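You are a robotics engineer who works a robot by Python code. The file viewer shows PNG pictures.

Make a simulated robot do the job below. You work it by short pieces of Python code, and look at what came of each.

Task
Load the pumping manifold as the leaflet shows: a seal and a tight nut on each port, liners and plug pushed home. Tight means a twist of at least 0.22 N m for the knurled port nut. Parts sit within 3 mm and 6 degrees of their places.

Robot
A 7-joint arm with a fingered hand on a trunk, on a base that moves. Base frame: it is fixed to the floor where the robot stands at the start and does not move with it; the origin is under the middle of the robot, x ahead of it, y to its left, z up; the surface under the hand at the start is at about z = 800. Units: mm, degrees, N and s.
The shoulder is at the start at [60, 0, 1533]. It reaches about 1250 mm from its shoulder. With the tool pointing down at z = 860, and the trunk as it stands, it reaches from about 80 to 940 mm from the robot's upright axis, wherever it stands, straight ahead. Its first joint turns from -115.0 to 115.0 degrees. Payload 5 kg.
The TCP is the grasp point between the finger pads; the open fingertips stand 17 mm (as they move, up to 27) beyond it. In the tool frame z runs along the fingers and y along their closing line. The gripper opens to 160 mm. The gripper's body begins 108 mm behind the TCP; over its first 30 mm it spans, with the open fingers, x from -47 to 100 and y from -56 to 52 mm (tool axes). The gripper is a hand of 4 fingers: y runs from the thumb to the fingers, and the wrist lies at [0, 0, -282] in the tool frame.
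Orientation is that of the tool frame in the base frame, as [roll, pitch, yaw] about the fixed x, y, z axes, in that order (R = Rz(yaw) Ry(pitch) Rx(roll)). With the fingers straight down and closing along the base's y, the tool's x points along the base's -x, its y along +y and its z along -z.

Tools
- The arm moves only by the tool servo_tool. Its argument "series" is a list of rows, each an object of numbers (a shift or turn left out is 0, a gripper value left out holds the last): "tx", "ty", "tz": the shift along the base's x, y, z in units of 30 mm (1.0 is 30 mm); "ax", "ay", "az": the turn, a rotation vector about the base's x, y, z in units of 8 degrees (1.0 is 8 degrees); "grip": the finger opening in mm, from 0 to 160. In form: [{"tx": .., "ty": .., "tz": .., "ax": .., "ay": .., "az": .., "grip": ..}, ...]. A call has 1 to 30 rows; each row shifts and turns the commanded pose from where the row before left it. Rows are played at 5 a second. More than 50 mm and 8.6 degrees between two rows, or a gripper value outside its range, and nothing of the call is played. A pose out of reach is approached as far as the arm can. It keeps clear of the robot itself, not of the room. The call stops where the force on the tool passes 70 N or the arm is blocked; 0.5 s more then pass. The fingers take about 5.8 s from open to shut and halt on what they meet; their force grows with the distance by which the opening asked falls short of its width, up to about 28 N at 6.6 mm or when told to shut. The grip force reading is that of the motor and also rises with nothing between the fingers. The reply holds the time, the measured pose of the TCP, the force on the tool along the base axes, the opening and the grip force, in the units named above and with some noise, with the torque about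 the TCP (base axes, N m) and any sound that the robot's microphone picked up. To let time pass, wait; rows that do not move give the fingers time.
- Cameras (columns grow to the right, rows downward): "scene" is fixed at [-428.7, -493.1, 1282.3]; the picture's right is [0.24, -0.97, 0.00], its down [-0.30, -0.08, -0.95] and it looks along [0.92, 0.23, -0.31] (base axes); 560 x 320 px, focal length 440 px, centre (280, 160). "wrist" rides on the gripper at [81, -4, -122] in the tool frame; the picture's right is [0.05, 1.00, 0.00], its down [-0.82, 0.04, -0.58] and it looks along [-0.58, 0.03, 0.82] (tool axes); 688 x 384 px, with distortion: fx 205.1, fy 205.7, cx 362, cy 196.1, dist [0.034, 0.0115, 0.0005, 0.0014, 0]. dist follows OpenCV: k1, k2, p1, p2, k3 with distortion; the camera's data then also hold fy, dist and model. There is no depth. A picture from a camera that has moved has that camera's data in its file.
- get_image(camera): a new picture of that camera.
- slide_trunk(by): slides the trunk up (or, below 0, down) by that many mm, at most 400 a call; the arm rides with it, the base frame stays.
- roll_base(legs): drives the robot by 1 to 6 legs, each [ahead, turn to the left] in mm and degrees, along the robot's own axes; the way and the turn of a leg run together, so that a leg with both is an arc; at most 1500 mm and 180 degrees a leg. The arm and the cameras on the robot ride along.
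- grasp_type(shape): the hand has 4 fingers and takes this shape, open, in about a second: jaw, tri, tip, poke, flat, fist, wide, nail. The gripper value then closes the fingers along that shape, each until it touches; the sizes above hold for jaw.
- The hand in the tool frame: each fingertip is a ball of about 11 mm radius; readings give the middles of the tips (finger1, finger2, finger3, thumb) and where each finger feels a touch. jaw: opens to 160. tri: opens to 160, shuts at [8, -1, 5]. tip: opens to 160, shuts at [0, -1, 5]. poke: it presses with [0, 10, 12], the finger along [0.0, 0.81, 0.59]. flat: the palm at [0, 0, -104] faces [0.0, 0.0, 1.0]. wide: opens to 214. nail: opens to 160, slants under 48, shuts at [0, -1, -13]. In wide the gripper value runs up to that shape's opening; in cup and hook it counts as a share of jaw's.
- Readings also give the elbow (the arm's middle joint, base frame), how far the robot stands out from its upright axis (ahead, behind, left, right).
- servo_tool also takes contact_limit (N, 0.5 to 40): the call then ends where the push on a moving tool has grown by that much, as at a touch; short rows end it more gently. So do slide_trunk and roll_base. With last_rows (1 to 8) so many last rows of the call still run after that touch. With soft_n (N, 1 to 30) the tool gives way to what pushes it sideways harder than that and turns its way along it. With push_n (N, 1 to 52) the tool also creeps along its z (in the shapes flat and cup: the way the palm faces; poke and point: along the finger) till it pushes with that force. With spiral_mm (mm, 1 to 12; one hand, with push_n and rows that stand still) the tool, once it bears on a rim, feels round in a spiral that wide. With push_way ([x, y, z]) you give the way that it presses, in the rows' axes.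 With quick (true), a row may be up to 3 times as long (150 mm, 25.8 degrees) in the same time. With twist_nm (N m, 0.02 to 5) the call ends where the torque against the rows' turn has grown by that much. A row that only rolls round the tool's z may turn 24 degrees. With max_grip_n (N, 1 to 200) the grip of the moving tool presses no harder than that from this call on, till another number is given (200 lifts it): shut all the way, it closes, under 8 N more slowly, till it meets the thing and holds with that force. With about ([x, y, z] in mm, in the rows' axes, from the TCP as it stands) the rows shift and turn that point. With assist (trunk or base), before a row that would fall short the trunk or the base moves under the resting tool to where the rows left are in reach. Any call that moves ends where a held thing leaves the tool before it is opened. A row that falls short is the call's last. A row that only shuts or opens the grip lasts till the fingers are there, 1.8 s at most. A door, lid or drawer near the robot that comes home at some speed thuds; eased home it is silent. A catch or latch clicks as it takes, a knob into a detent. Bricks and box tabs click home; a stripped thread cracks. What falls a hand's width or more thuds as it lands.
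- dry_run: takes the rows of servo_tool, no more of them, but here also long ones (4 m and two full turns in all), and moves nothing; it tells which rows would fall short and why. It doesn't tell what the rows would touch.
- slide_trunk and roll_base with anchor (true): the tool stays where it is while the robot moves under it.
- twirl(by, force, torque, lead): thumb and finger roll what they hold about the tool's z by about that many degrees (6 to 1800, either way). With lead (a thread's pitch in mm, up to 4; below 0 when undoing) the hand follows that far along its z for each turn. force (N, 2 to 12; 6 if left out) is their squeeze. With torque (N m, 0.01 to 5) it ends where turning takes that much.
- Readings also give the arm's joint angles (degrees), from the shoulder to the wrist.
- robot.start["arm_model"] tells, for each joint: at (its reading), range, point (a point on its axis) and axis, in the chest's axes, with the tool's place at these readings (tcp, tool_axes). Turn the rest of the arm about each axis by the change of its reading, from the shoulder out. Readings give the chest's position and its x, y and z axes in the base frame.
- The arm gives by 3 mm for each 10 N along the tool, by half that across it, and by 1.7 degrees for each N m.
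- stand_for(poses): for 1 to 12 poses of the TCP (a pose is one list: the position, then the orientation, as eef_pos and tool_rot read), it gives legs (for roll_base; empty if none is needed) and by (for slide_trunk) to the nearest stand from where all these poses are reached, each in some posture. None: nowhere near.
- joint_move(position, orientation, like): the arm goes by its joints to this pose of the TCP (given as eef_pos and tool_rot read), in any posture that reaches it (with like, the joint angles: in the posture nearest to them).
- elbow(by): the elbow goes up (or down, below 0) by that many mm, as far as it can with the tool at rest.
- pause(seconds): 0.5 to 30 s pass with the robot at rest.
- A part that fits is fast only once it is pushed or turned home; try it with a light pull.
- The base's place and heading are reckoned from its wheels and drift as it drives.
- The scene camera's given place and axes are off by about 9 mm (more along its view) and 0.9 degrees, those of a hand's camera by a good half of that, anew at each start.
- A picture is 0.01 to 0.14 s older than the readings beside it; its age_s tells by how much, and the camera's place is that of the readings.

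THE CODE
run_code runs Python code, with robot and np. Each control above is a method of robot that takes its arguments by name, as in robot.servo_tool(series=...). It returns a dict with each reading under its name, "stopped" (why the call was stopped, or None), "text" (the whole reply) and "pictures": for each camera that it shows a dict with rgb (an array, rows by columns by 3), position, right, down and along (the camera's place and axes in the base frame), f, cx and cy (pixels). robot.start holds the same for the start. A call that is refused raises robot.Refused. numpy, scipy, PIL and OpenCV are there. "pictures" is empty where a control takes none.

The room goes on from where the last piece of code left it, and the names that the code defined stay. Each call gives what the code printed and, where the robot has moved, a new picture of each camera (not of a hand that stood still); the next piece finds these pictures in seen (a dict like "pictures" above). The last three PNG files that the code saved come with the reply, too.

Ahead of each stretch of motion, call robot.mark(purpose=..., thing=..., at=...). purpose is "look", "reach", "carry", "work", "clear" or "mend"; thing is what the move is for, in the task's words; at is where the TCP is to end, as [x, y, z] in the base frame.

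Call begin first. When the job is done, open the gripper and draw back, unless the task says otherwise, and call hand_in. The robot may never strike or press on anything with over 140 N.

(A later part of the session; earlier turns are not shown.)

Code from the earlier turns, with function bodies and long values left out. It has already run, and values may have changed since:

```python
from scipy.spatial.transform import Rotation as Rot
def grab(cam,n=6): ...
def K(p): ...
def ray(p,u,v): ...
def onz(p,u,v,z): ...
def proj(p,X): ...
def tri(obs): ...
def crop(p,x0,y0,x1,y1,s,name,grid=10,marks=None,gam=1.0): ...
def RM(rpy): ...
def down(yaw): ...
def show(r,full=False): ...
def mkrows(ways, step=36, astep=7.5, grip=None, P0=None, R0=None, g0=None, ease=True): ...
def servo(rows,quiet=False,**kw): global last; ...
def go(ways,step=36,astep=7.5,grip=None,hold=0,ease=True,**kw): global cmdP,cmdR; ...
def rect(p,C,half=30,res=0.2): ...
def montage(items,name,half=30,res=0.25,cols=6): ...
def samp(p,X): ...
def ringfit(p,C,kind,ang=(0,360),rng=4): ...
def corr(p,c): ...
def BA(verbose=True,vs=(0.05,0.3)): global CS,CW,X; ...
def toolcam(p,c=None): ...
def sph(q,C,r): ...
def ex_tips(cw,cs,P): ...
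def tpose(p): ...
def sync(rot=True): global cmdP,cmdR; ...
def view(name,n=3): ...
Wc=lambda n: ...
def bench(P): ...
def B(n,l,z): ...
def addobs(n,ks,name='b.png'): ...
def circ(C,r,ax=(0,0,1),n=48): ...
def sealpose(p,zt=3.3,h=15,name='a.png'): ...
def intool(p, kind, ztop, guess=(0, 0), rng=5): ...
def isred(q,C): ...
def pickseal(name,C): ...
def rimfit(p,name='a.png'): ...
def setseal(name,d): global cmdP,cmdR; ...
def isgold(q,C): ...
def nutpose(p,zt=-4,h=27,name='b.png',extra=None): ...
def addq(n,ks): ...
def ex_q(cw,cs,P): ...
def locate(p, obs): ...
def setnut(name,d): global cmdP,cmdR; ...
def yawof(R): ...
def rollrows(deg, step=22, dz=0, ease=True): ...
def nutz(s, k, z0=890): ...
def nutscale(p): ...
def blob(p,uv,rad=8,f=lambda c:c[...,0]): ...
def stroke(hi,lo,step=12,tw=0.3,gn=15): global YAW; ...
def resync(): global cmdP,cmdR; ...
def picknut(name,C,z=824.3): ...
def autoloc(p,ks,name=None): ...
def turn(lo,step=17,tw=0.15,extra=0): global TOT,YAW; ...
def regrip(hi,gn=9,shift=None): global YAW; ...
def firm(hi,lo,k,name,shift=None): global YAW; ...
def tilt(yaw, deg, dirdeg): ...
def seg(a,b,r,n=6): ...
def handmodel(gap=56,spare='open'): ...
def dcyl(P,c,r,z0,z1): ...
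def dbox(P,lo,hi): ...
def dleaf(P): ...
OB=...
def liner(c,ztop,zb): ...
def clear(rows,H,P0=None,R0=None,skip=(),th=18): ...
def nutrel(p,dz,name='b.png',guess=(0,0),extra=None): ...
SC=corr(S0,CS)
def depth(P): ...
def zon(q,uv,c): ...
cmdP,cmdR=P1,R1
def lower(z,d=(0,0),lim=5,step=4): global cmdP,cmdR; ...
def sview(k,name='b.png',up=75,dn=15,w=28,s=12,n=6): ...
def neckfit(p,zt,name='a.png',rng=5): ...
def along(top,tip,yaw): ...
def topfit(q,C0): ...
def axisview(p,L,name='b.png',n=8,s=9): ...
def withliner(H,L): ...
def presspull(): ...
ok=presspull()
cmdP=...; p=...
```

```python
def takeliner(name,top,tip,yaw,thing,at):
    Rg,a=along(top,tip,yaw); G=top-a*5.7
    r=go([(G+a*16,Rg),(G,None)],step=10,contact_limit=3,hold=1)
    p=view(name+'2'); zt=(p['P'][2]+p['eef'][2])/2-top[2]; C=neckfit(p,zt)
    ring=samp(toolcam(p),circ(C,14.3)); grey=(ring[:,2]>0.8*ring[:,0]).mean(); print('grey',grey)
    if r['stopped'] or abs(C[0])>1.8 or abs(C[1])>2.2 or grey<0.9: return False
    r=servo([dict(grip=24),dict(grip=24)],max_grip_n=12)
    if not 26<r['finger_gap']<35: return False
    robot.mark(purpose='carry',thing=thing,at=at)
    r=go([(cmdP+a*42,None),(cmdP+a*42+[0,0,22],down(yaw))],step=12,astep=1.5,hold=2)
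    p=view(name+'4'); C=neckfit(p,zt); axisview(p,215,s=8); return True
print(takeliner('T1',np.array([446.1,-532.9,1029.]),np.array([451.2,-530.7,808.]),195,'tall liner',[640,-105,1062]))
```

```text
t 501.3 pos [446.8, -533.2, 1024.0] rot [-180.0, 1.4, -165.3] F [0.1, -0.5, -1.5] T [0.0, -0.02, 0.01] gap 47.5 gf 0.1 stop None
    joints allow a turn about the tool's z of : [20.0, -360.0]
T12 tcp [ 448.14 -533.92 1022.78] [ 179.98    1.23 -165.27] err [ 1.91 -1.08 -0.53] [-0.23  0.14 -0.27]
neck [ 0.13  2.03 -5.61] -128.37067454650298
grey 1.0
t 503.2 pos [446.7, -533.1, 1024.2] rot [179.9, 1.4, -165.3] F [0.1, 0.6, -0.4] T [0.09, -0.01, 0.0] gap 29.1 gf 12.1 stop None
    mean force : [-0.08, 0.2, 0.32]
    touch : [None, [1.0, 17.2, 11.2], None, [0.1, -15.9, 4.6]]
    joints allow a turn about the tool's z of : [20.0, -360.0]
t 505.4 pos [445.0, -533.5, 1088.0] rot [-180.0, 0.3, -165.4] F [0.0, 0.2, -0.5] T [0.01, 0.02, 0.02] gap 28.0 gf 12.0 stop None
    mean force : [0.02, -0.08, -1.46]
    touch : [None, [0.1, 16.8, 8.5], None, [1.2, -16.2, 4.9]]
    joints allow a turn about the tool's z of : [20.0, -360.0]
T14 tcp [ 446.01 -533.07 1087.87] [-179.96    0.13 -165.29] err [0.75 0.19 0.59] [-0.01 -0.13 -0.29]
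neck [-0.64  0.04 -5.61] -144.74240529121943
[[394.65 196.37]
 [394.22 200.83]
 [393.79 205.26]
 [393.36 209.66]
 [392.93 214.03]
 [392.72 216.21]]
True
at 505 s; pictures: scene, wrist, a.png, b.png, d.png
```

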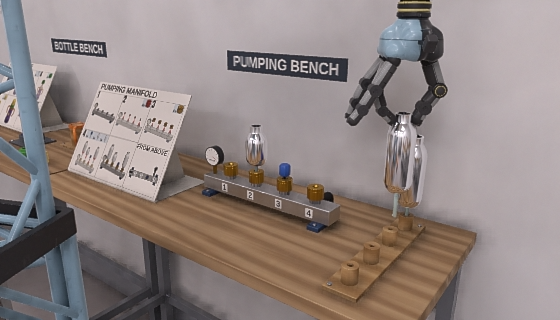

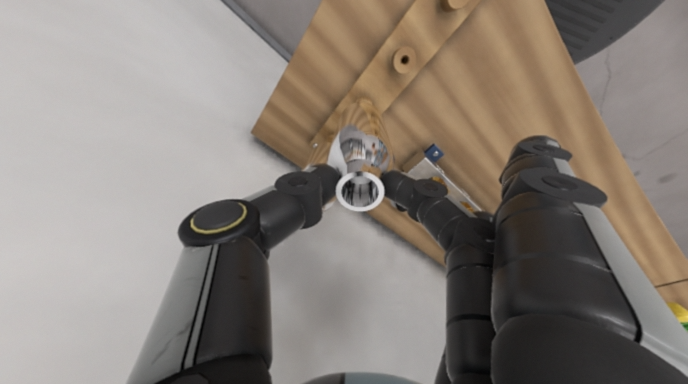

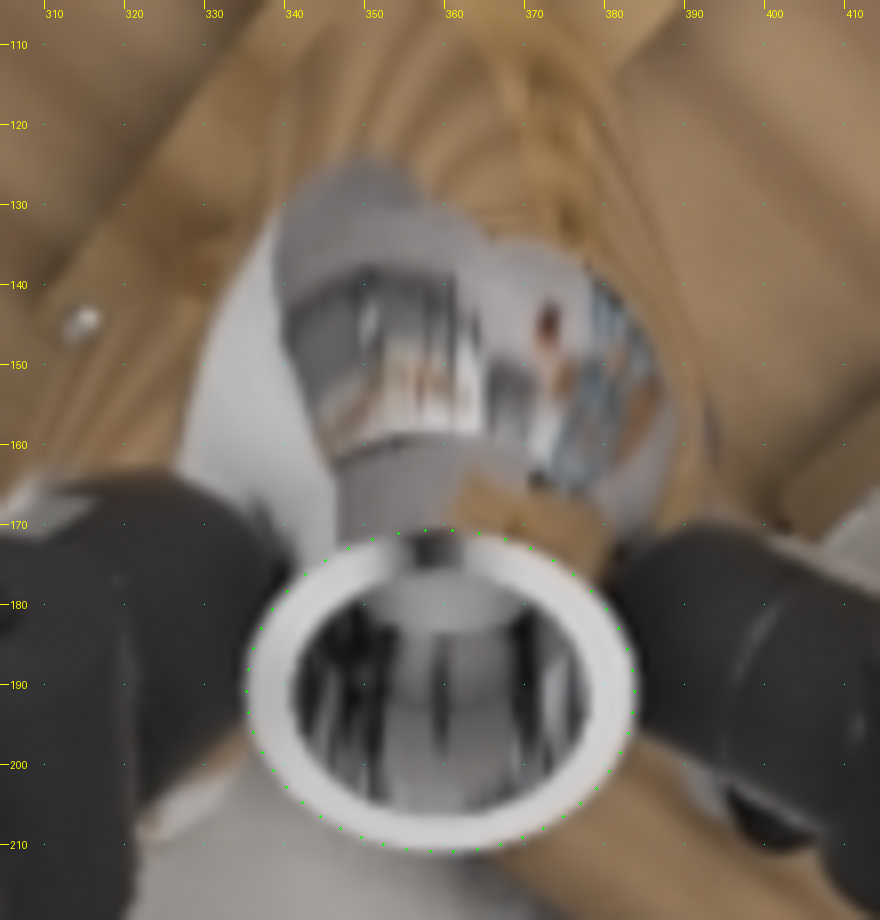

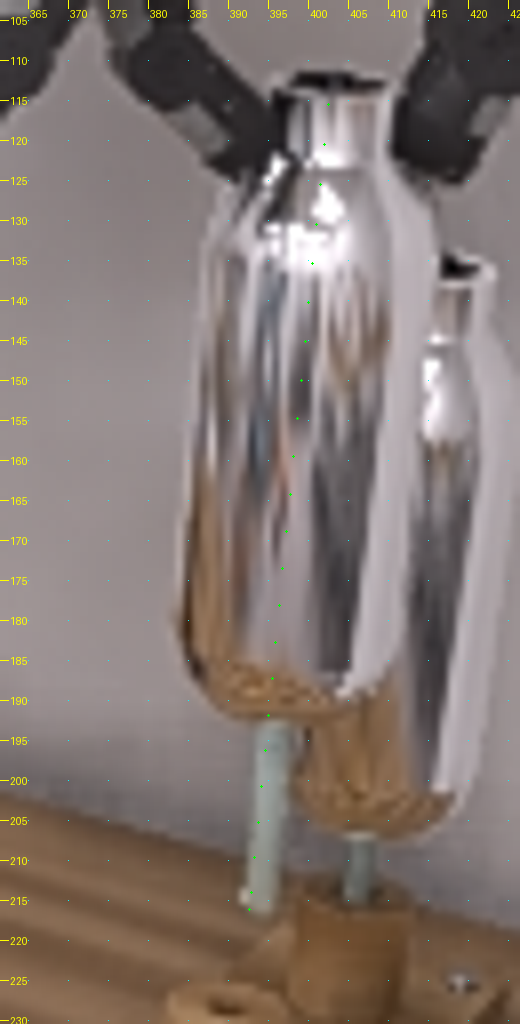

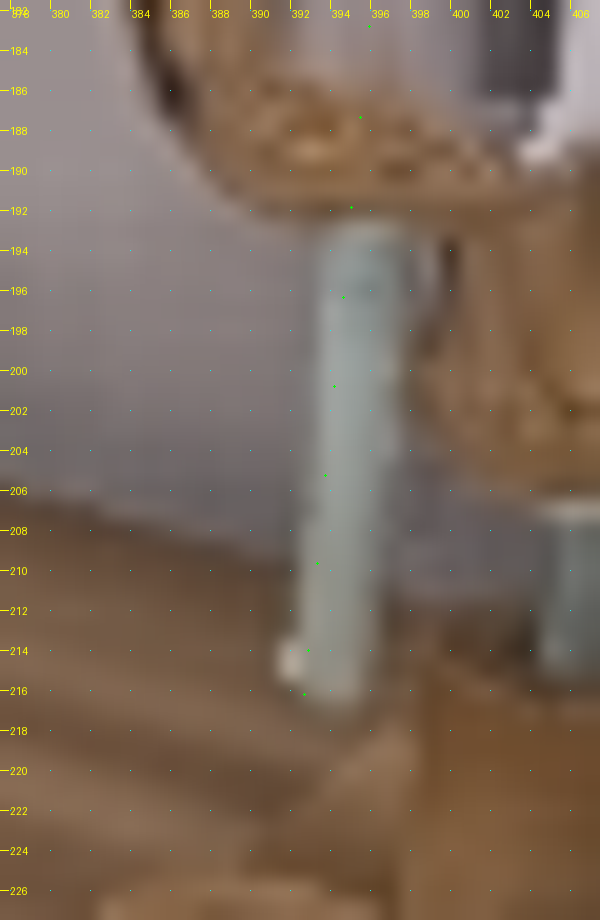

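```python
OB.pop('tall1')
tipv=np.array([0,-2.2,215.5]); Rt=down(288)*Rot.from_rotvec([-np.radians(0.57),0,0]); print(Rt.apply([0,-2.2,221]))
T=X['p1']-Rt.apply(tipv)+[-0.5,0,0]; T[2]=1109.5
ways=[(B(-80,-370,1120),down(212)),(B(-105,-150,1126),down(270)),(B(-80,-15,1124),Rt),(T+[-12,6,9],None),(T,None)]
rows,_,_=mkrows(ways+[(T-[0,0,47],None)],30); clear(rows,withliner(handmodel(32,'in'),215.5),th=28,skip=('nut1',)); d=robot.dry_run(series=rows); print(d['text'][:100])
r=go(ways,step=30,hold=2); print(r['joint angles'])
p=view('T15'); C=neckfit(p,-5.6); S=axisview(p,215,s=8); print(proj(SC,[X['m1'],X['m1']+[0,0,12],X['m1']+[0,0,52],X['m1']+[0,0,228]]))
Pm=(p['P']+p['eef'])/2; print('tip-nut',Pm+p['R'].apply(tipv)-X['m1'],'top-nut',Pm+p['R'].apply(C)-X['m1'])
crop(p,320,75,400,165,10,'a.png',grid=5,marks=np.r_[proj(toolcam(p),circ([0,-2.2,221.5],20)),proj(toolcam(p),circ([0,-1.4,140],28.5))])
```

```text
[   0.      0.   -221.01]
23 rows [(('stem', 'mani'), (-1.0, 22)), (('liner', 'gauge'), (13.6, 22))]
every row is in reach
fingertips at the last pose, as now bent (base frame): [[551.0, -165.0, 1062.0
t 510.3 pos [641.5, -103.8, 1108.5] rot [179.7, 0.5, -72.4] F [0.3, 0.3, -1.6] T [-0.01, -0.01, 0.03] gap 28.1 gf 12.4 stop None
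    mean force : [0.41, 0.02, -1.36]
    touch : [None, [0.5, 15.1, 7.0], None, [0.9, -16.0, 5.0]]
    joints allow a turn about the tool's z of : [80.0, -360.0]
[-23.8, 61.8, -43.2, 111.9, 71.2, 39.8, 95.8]
T15 tcp [ 641.98 -105.   1108.25] [179.62   0.37 -72.4 ] err [ 2.12  0.02 -1.25] [ 0.41 -0.07 -0.4 ]
neck [ 0.34  0.09 -5.6 ] -37.61632982048911
[[229.37 145.97]
 [229.44 149.56]
 [229.52 153.13]
 [229.59 156.69]
 [229.67 160.22]
 [229.7  161.98]]
[[230.34 163.97]
 [230.22 159.76]
 [229.83 145.52]
 [227.99  79.15]]
tip-nut [1.64 2.16 5.17] top-nut [  1.38   0.23 226.27]
at 510 s; pictures: scene, wrist, b.png, d.png, a.png
```

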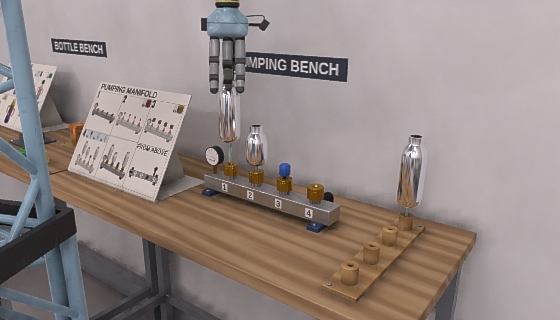

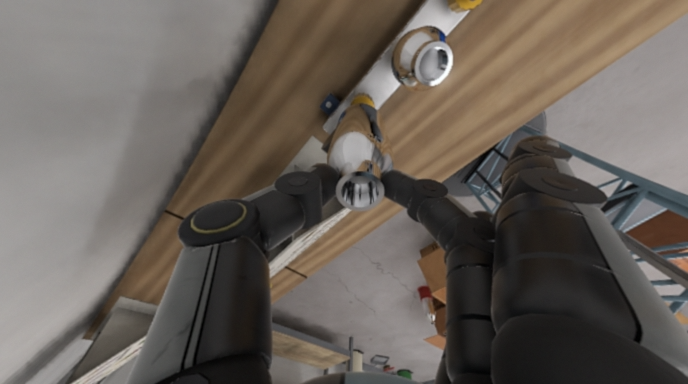

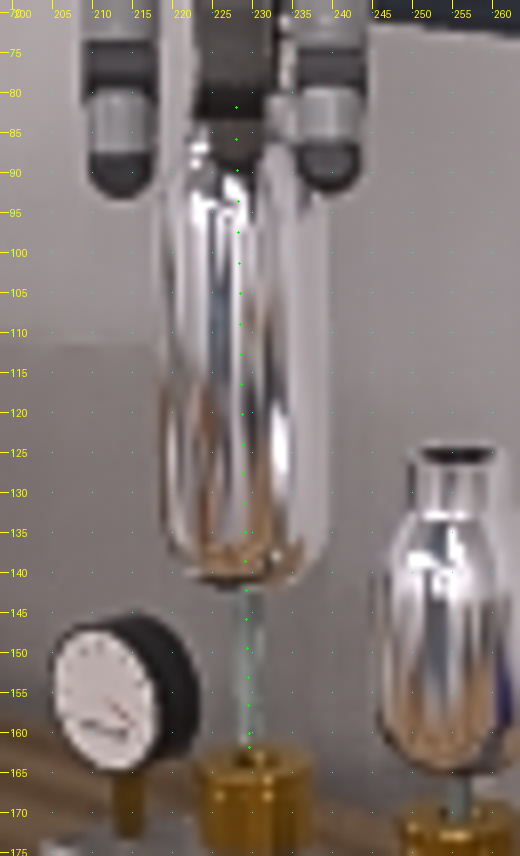

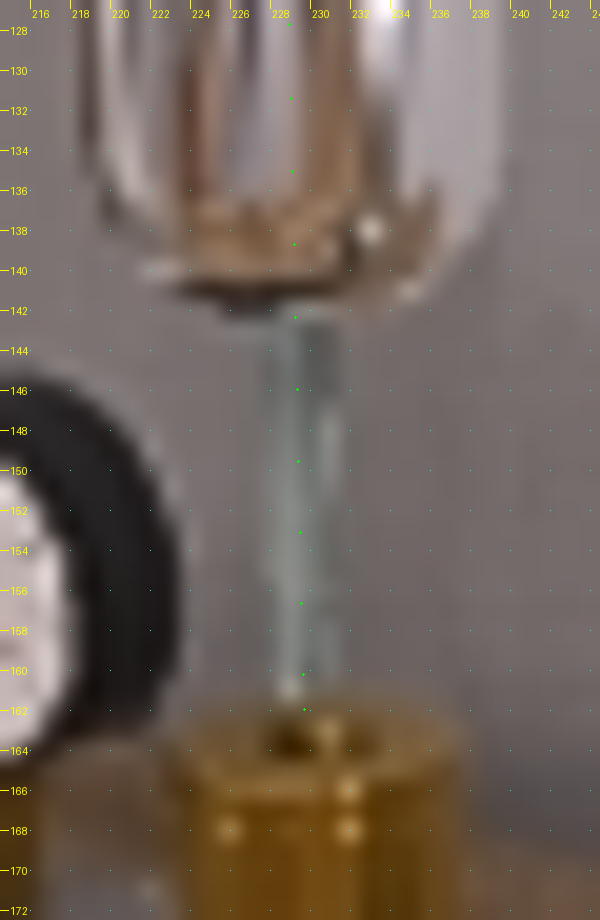

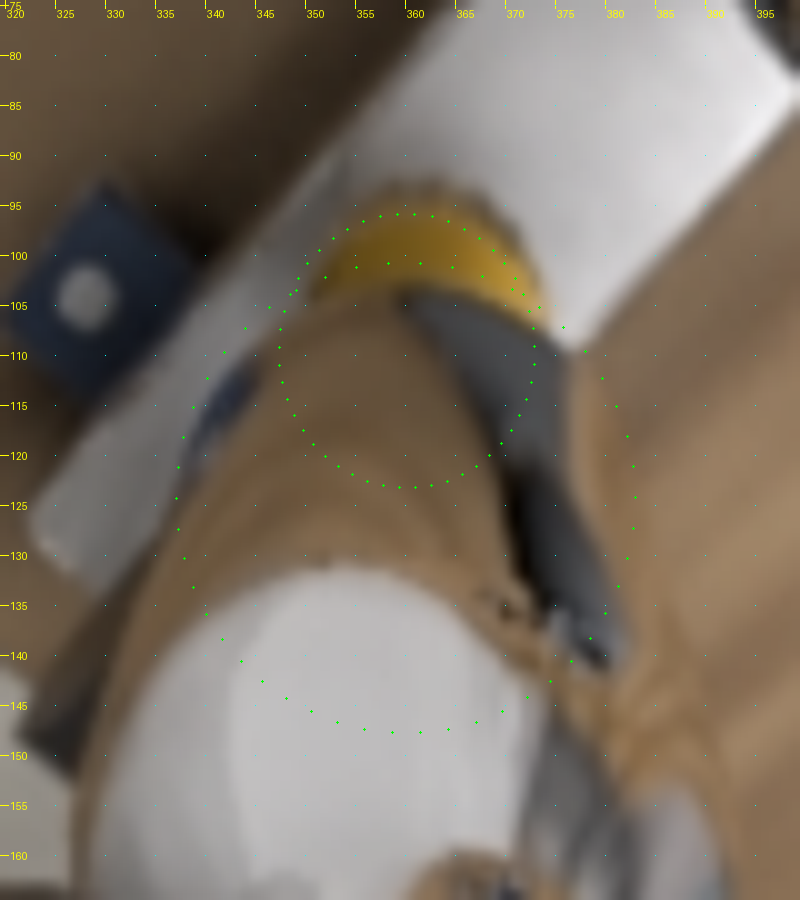

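```python
def aimlower(dtop,dtip,z,L=215.5):
    global cmdP,cmdR
    e=np.array(dtip)-np.array(dtop); R1=cmdR*Rot.from_rotvec([-e[1]/L,e[0]/L,0]); T=cmdP+cmdR.apply([dtop[0],dtop[1],0])
    r=go([(T-[0,0,1.5],R1),(T-[0,0,3],None),(np.r_[T[:2],z],None)],step=2.5,contact_limit=3.5,ease=False); cmdR=R1
    if r['stopped']: cmdP=np.r_[T[:2],r['eef_pos'][2]]
    return r
r=aimlower((-0.1,1.4),(1.5,2.3),1091)
p=view('T16'); C=neckfit(p,-5.6); S=sview('m1',up=85,s=9)
Pm=(p['P']+p['eef'])/2; print('tip-nut',Pm+p['R'].apply(tipv)-X['m1'],'top-nut',Pm+p['R'].apply(C)-X['m1'])
```

```text
t 512.2 pos [637.6, -105.1, 1091.7] rot [179.2, -0.4, -72.3] F [0.0, -0.4, -1.2] T [0.03, -0.06, -0.04] gap 27.7 gf 12.1 stop None
    touch : [None, [-1.1, 15.9, 6.6], None, [0.4, -16.5, 5.3]]
    joints allow a turn about the tool's z of : [80.0, -360.0]
T16 tcp [ 637.35 -104.71 1089.78] [179.16  -0.42 -72.39] err [-1.15  0.65 -1.22] [-0.01  0.03 -0.4 ]
neck [-0.4   0.34 -5.6 ] -46.40784052523507
tip-nut [ -3.38  -1.71 -12.46] top-nut [ -3.33   0.45 208.64]
at 512 s; pictures: scene, wrist, a.png, b.png
```

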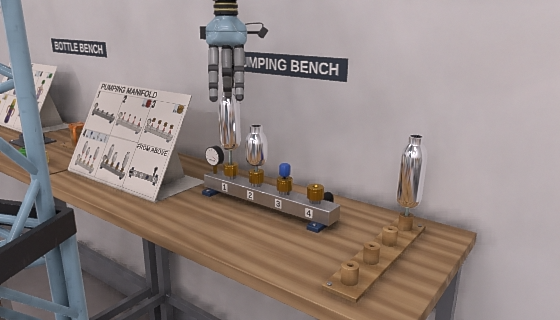

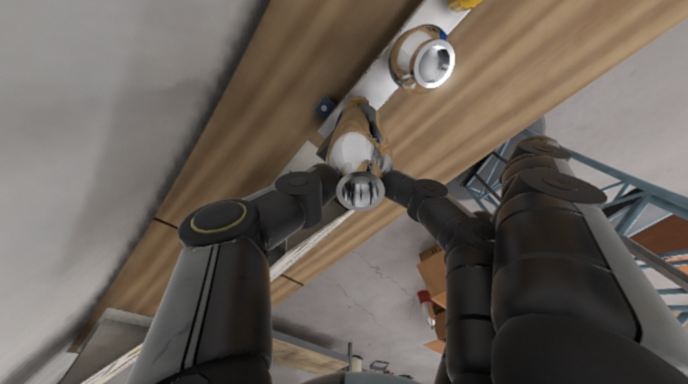

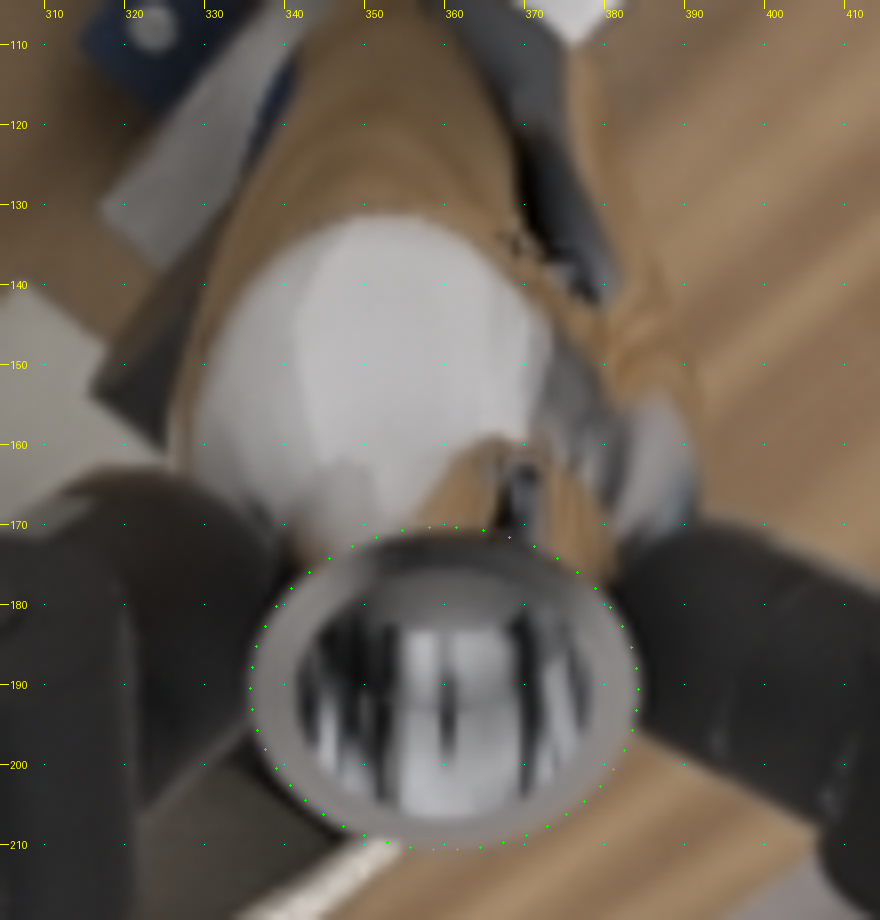

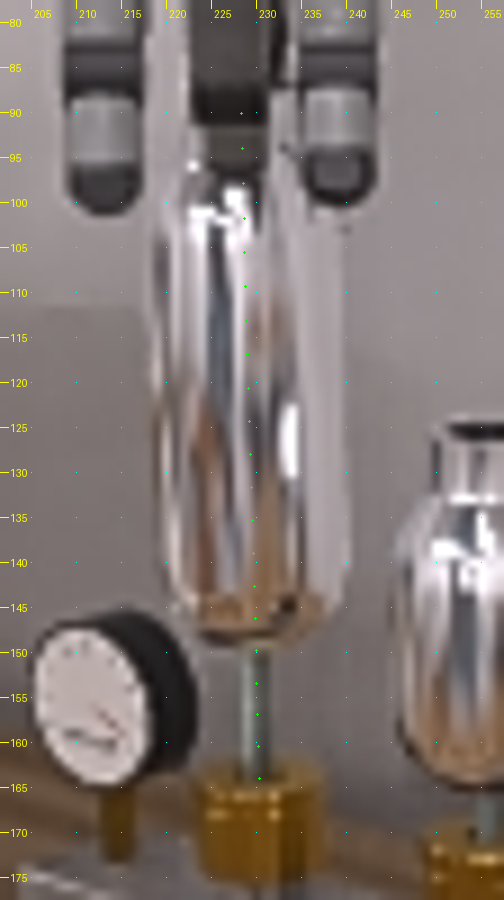

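```python
robot.mark(purpose='work',thing='tall liner',at=[640,-105,1062])
R0=cmdR; T=cmdP+[2.3,0,0]
r=go([(T-[0,0,8],None),(np.r_[T[:2],1058],None)],step=4,contact_limit=5,ease=False); cmdR=R0
p=view('T17'); C=neckfit(p,-5.6); S=sview('m1',up=85,s=9)
Pm=(p['P']+p['eef'])/2; print('tip-nut',Pm+p['R'].apply(tipv)-X['m1'],'top-nut',Pm+p['R'].apply(C)-X['m1'])
```

```text
t 514.6 pos [641.1, -105.8, 1063.0] rot [179.0, -0.3, -72.3] F [-1.9, -0.6, -2.3] T [-0.03, 0.04, 0.01] gap 27.6 gf 12.2 stop stopped in row 9: the force on the tool changed by as much as was asked; the commanded pose now lies on the row's line, as far along as the tool got
    touch : [None, [-1.5, 15.9, 7.2], None, [1.3, -14.4, 4.5]]
    joints allow a turn about the tool's z of : [80.0, -360.0]
    heard : snap
    stopped in row 9 : the force on the tool changed by as much as was asked; the commanded pose now lies on the row's line, as far along as the tool got
T17 tcp [ 641.26 -104.2  1063.08] [178.95  -0.37 -72.44] err [0.16 1.6  0.08] [-0.02  0.24 -0.45]
neck [-0.36  1.04 -5.6 ] -53.783869988971105
tip-nut [ -0.47  -1.83 -40.16] top-nut [ -0.25   0.1  180.95]
at 515 s; pictures: scene, wrist, a.png, b.png
```

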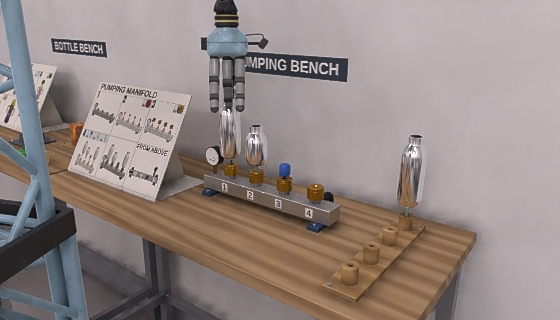

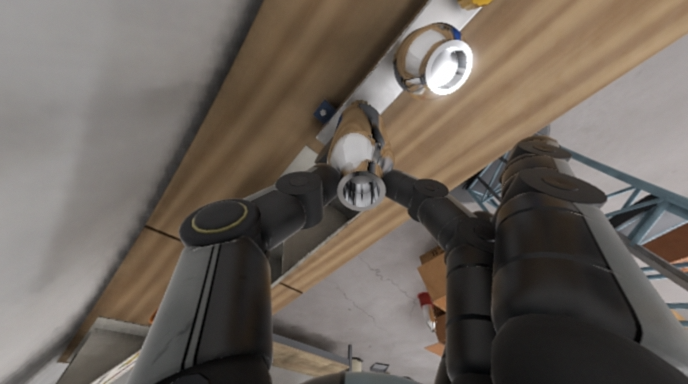

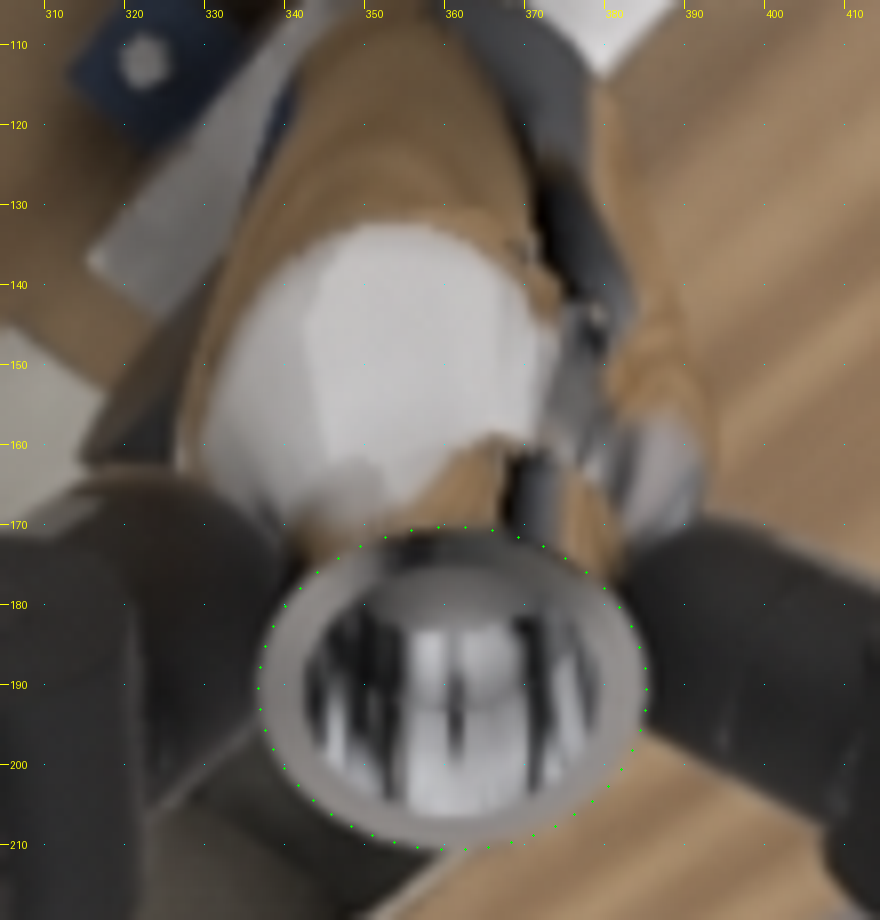

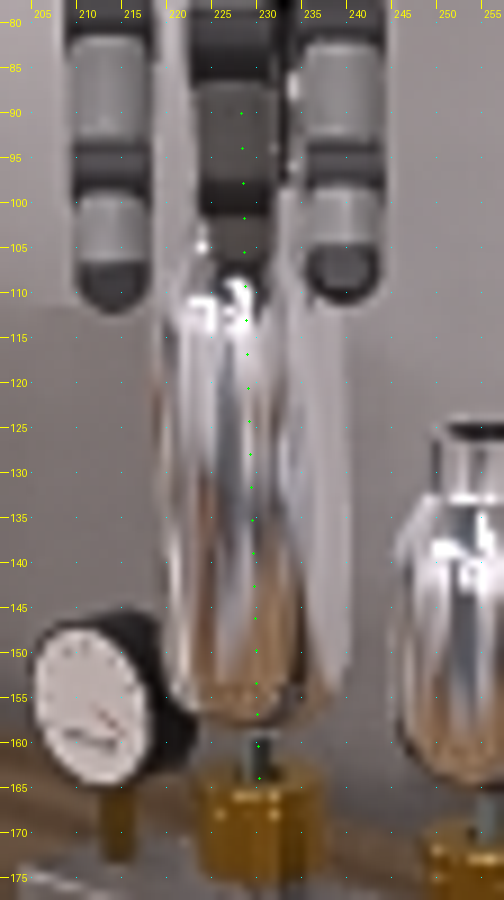

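```python
r1=servo([dict(tz=-2.0/30),dict(tz=-2.0/30),dict(tz=0.),dict(tz=0.)])
r2=servo([dict(tz=2.7/30),dict(tz=2.7/30),dict(tz=0.),dict(tz=0.)])
ok=r1['mean force'][2]>3.5 and r2['mean force'][2]<-3; print(ok)
if ok:
    robot.mark(purpose='clear',thing='tall liner',at=[640,-105,1101])
    r=servo([dict(grip=48)]); resync(); cmdP=cmdP+[0,0,1.0]
    OB['L1']=liner([0,0],1069,903)
    T2=np.array([529.0,-567.7,1029.])
    ways=[(cmdP+[0,0,38],None),(B(15,-200,1100),down(245)),(B(62,-425,1076),down(203)),(np.r_[T2[:2],1056],None)]
    rows,_,_=mkrows(ways+[(np.r_[T2[:2],1023.5],None),(np.r_[T2[:2],1088],None)]); clear(rows,handmodel(48),th=35); d=robot.dry_run(series=rows); print(d['text'][:200])
    if 'every row' in d['text']:
        robot.mark(purpose='reach',thing='tall liner',at=[529,-568,1024])
        r=go(ways,hold=2); print(r['joint angles'])
        p=view('T21'); q=corr(p,CW); C=topfit(q,T2); print(C); crop(p,290,90,430,220,7,'a.png',marks=np.r_[proj(q,circ(C,16.2))])
        S=sview('m2',up=90,w=55,s=8)
```

```text
t 515.4 pos [640.1, -105.0, 1062.9] rot [179.1, -0.4, -72.4] F [-1.8, 0.2, 7.5] T [-0.01, 0.04, 0.01] gap 27.8 gf 11.9 stop None
    mean force : [-2.21, 0.05, 6.61]
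    touch : [None, [-0.4, 17.0, 8.5], None, [1.1, -15.1, 5.1]]
    joints allow a turn about the tool's z of : [80.0, -360.0]
t 516.3 pos [641.8, -104.7, 1063.9] rot [179.0, -0.3, -72.5] F [-2.0, 3.0, -4.7] T [-0.02, 0.06, 0.01] gap 27.5 gf 12.1 stop None
    mean force : [-1.24, 2.22, -3.79]
    touch : [None, [-0.5, 16.7, 6.8], None, [0.8, -14.7, 4.9]]
    joints allow a turn about the tool's z of : [80.0, -360.0]
True
t 518.9 pos [641.9, -104.4, 1063.6] rot [179.1, -0.4, -72.4] F [0.5, -0.2, -0.2] T [0.0, 0.0, 0.01] gap 48.4 gf 0.1 stop None
    mean force : [-0.42, 0.28, -0.22]
    joints allow a turn about the tool's z of : [80.0, -360.0]
20 rows [(('f2', 'L1'), (4.8, 0)), (('thumb', 'tall2'), (5.1, 16)), (('f2', 'tall2'), (5.9, 16)), (('thumb', 'L1'), (6.2, 0))]
every row is in reach
fingertips at the last pose, as now bent (base frame): [[454.0, -469.0, 1099.0], [515.0, -536.0, 1083.0], [508.0, -443.0, 1102.0], [543.0, -603.0, 1085.0]]
t 522.9 pos [529.4, -569.2, 1056.9] rot [180.0, 0.1, -157.0] F [-0.3, -0.6, -0.3] T [0.03, -0.01, -0.01] gap 48.7 gf 0.1 stop None
    mean force : [0.48, -0.29, -0.18]
    joints allow a turn about the tool's z of : [20.0, -360.0]
[17.3, 80.2, -54.0, 86.1, 75.4, 55.6, 151.4]
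T21 tcp [ 527.66 -569.71 1056.49] [-180.      0.06 -157.07] err [-1.34 -2.01  0.49] [ 0.02 -0.06 -0.07]
[ 528.42 -567.25 1029.  ]
at 523 s; pictures: scene, wrist, a.png, b.png
```

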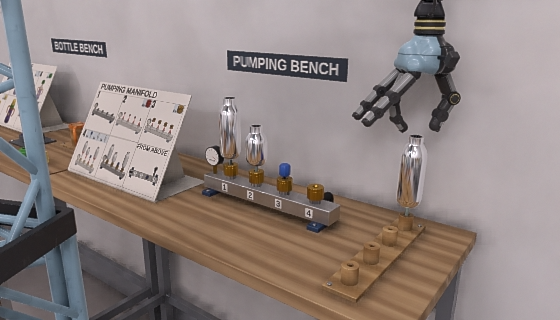

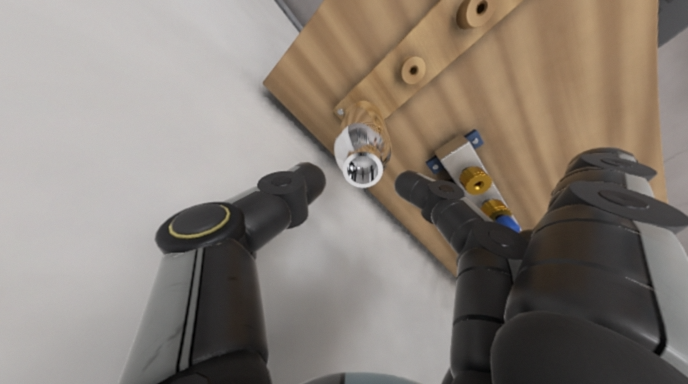

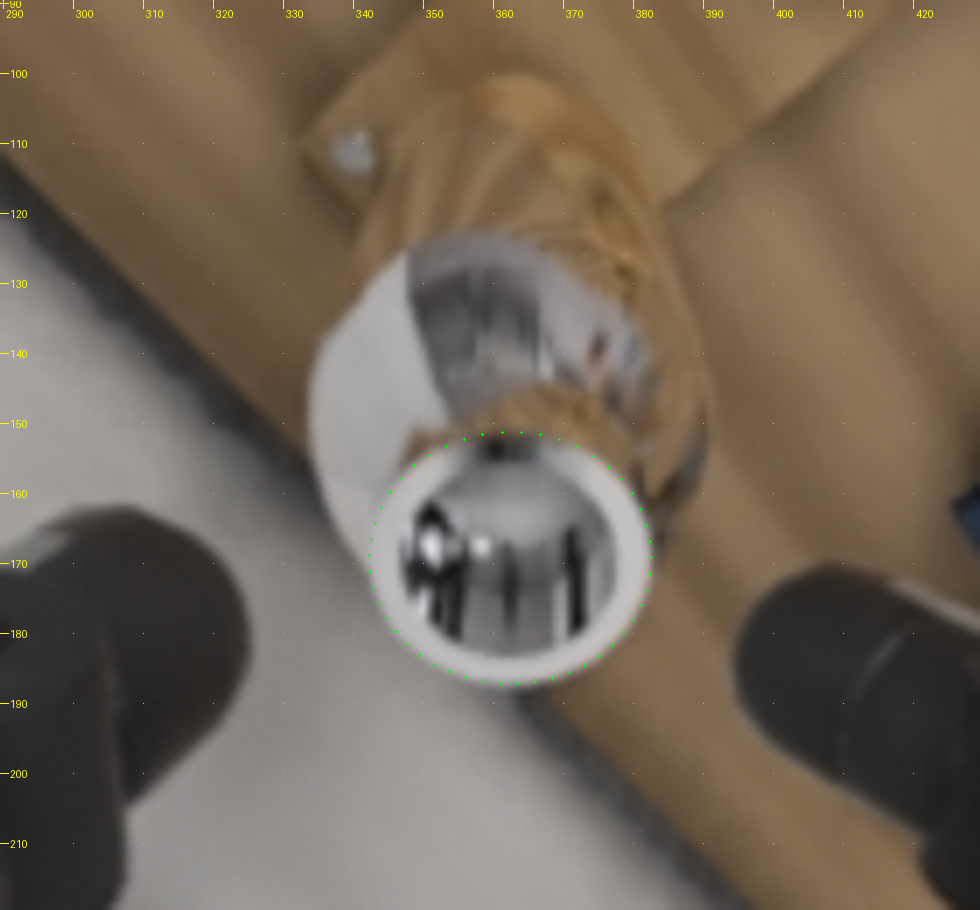

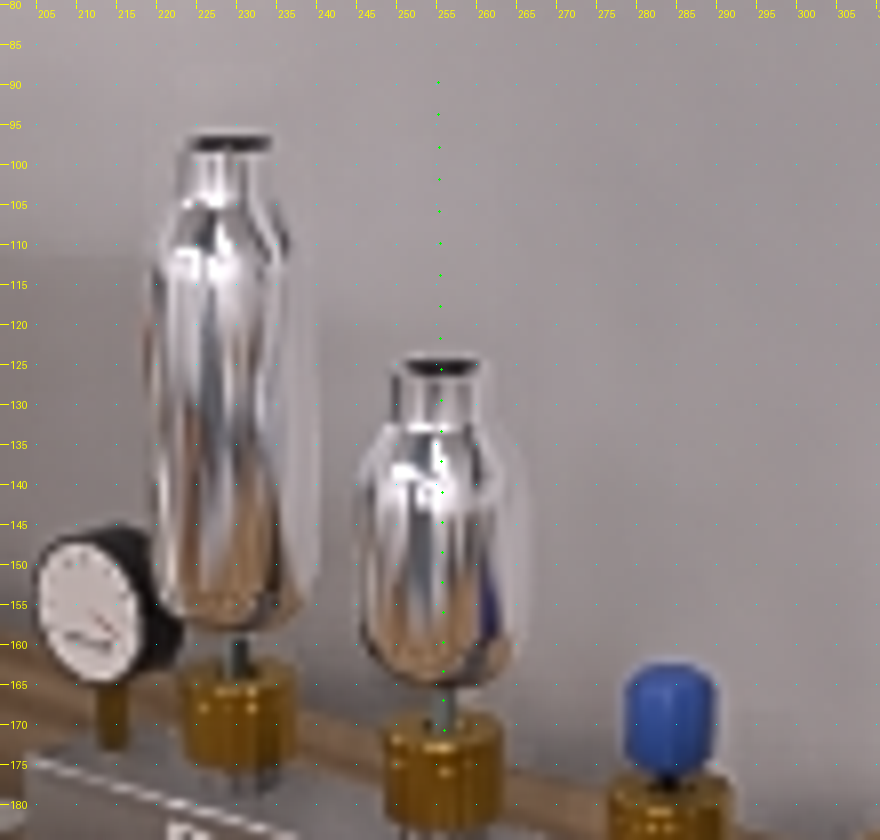

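```python
cmdP=cmdP+[0,-1.5,0]
print(takeliner('T2',np.array([529.0,-567.5,1029.]),np.array([534.1,-566.0,808.]),203,'tall liner',[536,-353,1062]))
```

```text
t 524.8 pos [529.0, -566.8, 1023.0] rot [-179.7, 1.3, -157.0] F [0.1, 0.4, 0.3] T [-0.01, 0.02, -0.01] gap 48.7 gf 0.0 stop None
    joints allow a turn about the tool's z of : [20.0, -360.0]
T22 tcp [ 529.02 -567.27 1022.76] [-179.84    1.1  -156.92] err [-0.11  0.19 -0.54] [-0.11  0.25  0.08]
neck [ 0.09  0.43 -6.12] -92.99313087986815
grey 1.0
t 526.7 pos [529.1, -567.0, 1022.8] rot [-179.8, 1.3, -157.0] F [0.0, 0.0, 0.6] T [0.04, 0.03, -0.04] gap 27.9 gf 11.8 stop None
    mean force : [-0.11, -0.01, 0.09]
    touch : [None, [-1.1, 15.8, 8.5], None, [0.1, -15.7, 3.7]]
    joints allow a turn about the tool's z of : [20.0, -360.0]
t 528.9 pos [528.1, -568.8, 1088.6] rot [-180.0, 0.0, -157.1] F [0.7, -1.1, -0.8] T [-0.02, 0.02, 0.0] gap 27.5 gf 12.0 stop None
    mean force : [-0.24, -0.36, -1.25]
    touch : [None, [-0.1, 14.8, 7.3], None, [0.0, -15.5, 4.3]]
    joints allow a turn about the tool's z of : [20.0, -360.0]
T24 tcp [ 527.98 -567.5  1088.99] [ 179.99   -0.08 -157.06] err [-0.19  0.24  1.7 ] [-0.03  0.08 -0.06]
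neck [-1.61 -0.42 -6.12] -113.91909429548556
[[410.63 183.66]
 [410.18 187.86]
 [409.73 192.03]
 [409.28 196.18]
 [408.84 200.3 ]
 [408.62 202.35]]
True
at 529 s; pictures: scene, wrist, a.png, b.png, d.png
```

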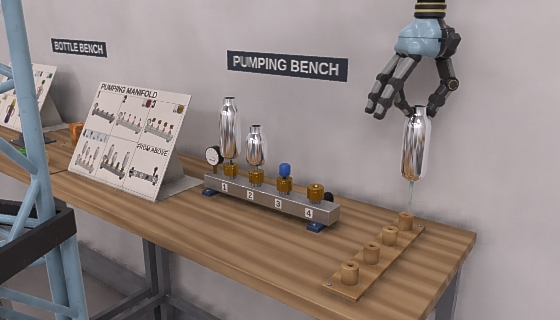

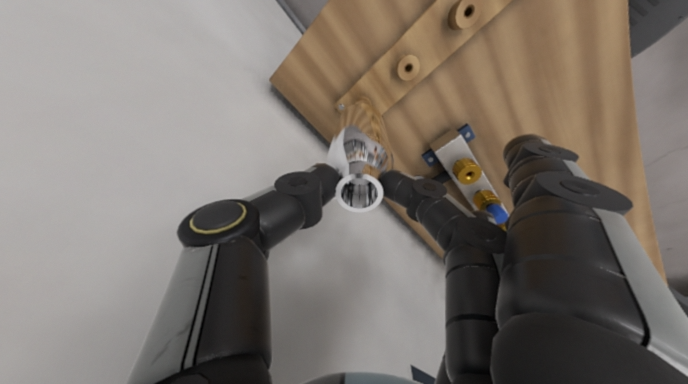

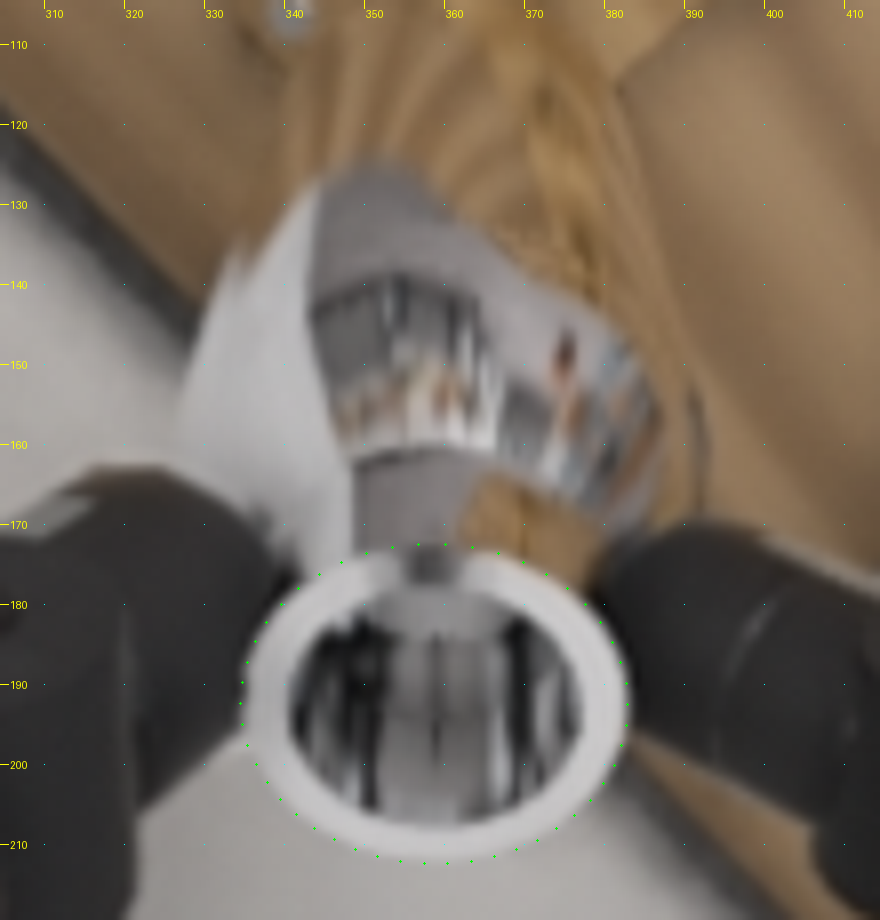

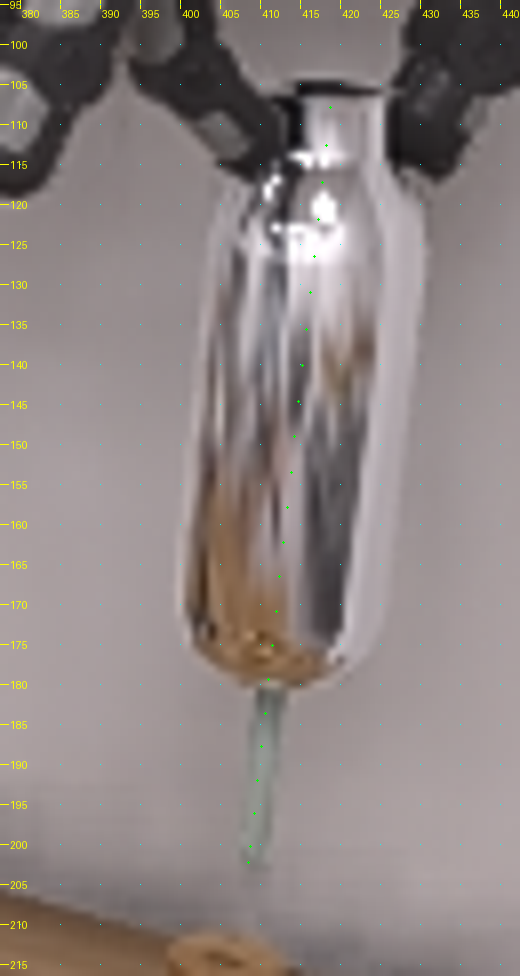

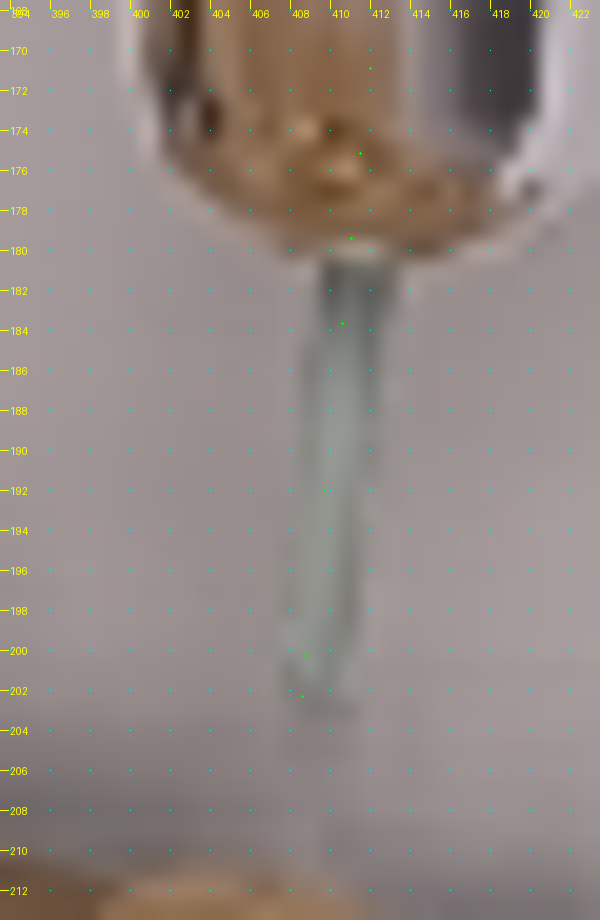

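```python
OB.pop('tall2')
tipv=np.array([0,-1.0,215.5]); Rt=down(278)*Rot.from_rotvec([-np.radians(0.15),0,0])
T=X['p4']-Rt.apply(tipv); T[2]=1111
ways=[(B(50,-400,1120),down(225)),(T+[2,-18,11],Rt),(T,None)]
rows,_,_=mkrows(ways+[(T-[0,0,47],None)],28); clear(rows,withliner(handmodel(32,'in'),215.5),th=28,skip=('nut4',)); d=robot.dry_run(series=rows); print(d['text'][:100])
r=go(ways,step=28,hold=2); print(r['joint angles'])
p=view('T25'); C=neckfit(p,-5.8); S=axisview(p,215,s=8); print(proj(SC,[X['m4'],X['m4']+[0,0,12],X['m4']+[0,0,52],X['m4']+[0,0,228]]))
Pm=(p['P']+p['eef'])/2; print('tip-nut',Pm+p['R'].apply(tipv)-X['m4'],'top-nut',Pm+p['R'].apply(C)-X['m4'])
crop(p,320,75,400,165,10,'a.png',grid=5,marks=np.r_[proj(toolcam(p),circ([0,-1,223],20)),proj(toolcam(p),circ([0,-0.8,140],28.5))])
```

```text
15 rows [(('stem', 'mani'), (0.5, 14))]
every row is in reach
fingertips at the last pose, as now bent (base frame): [[441.0, -397.0, 1062.0
t 532.0 pos [535.0, -352.7, 1112.7] rot [179.9, 0.0, -82.1] F [0.3, -0.2, -2.1] T [0.02, 0.01, -0.01] gap 27.5 gf 11.4 stop None
    mean force : [0.15, 0.31, -1.58]
    touch : [None, [-0.8, 14.3, 6.7], None, [-0.1, -16.3, 4.0]]
    joints allow a turn about the tool's z of : [90.0, -360.0]
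[1.1, 62.4, -45.0, 112.4, 73.0, 40.9, 78.1]
T25 tcp [ 535.78 -353.51 1111.76] [179.91  -0.03 -82.14] err [ 0.5  -0.02  0.76] [-0.03 -0.07 -0.14]
neck [-1.4  -0.55 -5.8 ] -38.054411928738595
[[315.56 164.57]
 [315.42 168.63]
 [315.28 172.67]
 [315.14 176.69]
 [315.   180.68]
 [314.93 182.67]]
[[314.89 186.34]
 [315.07 181.6 ]
 [315.64 165.52]
 [318.37  89.9 ]]
tip-nut [0.35 0.28 9.03] top-nut [  0.03   1.79 230.33]
at 532 s; pictures: scene, wrist, b.png, d.png, a.png
```

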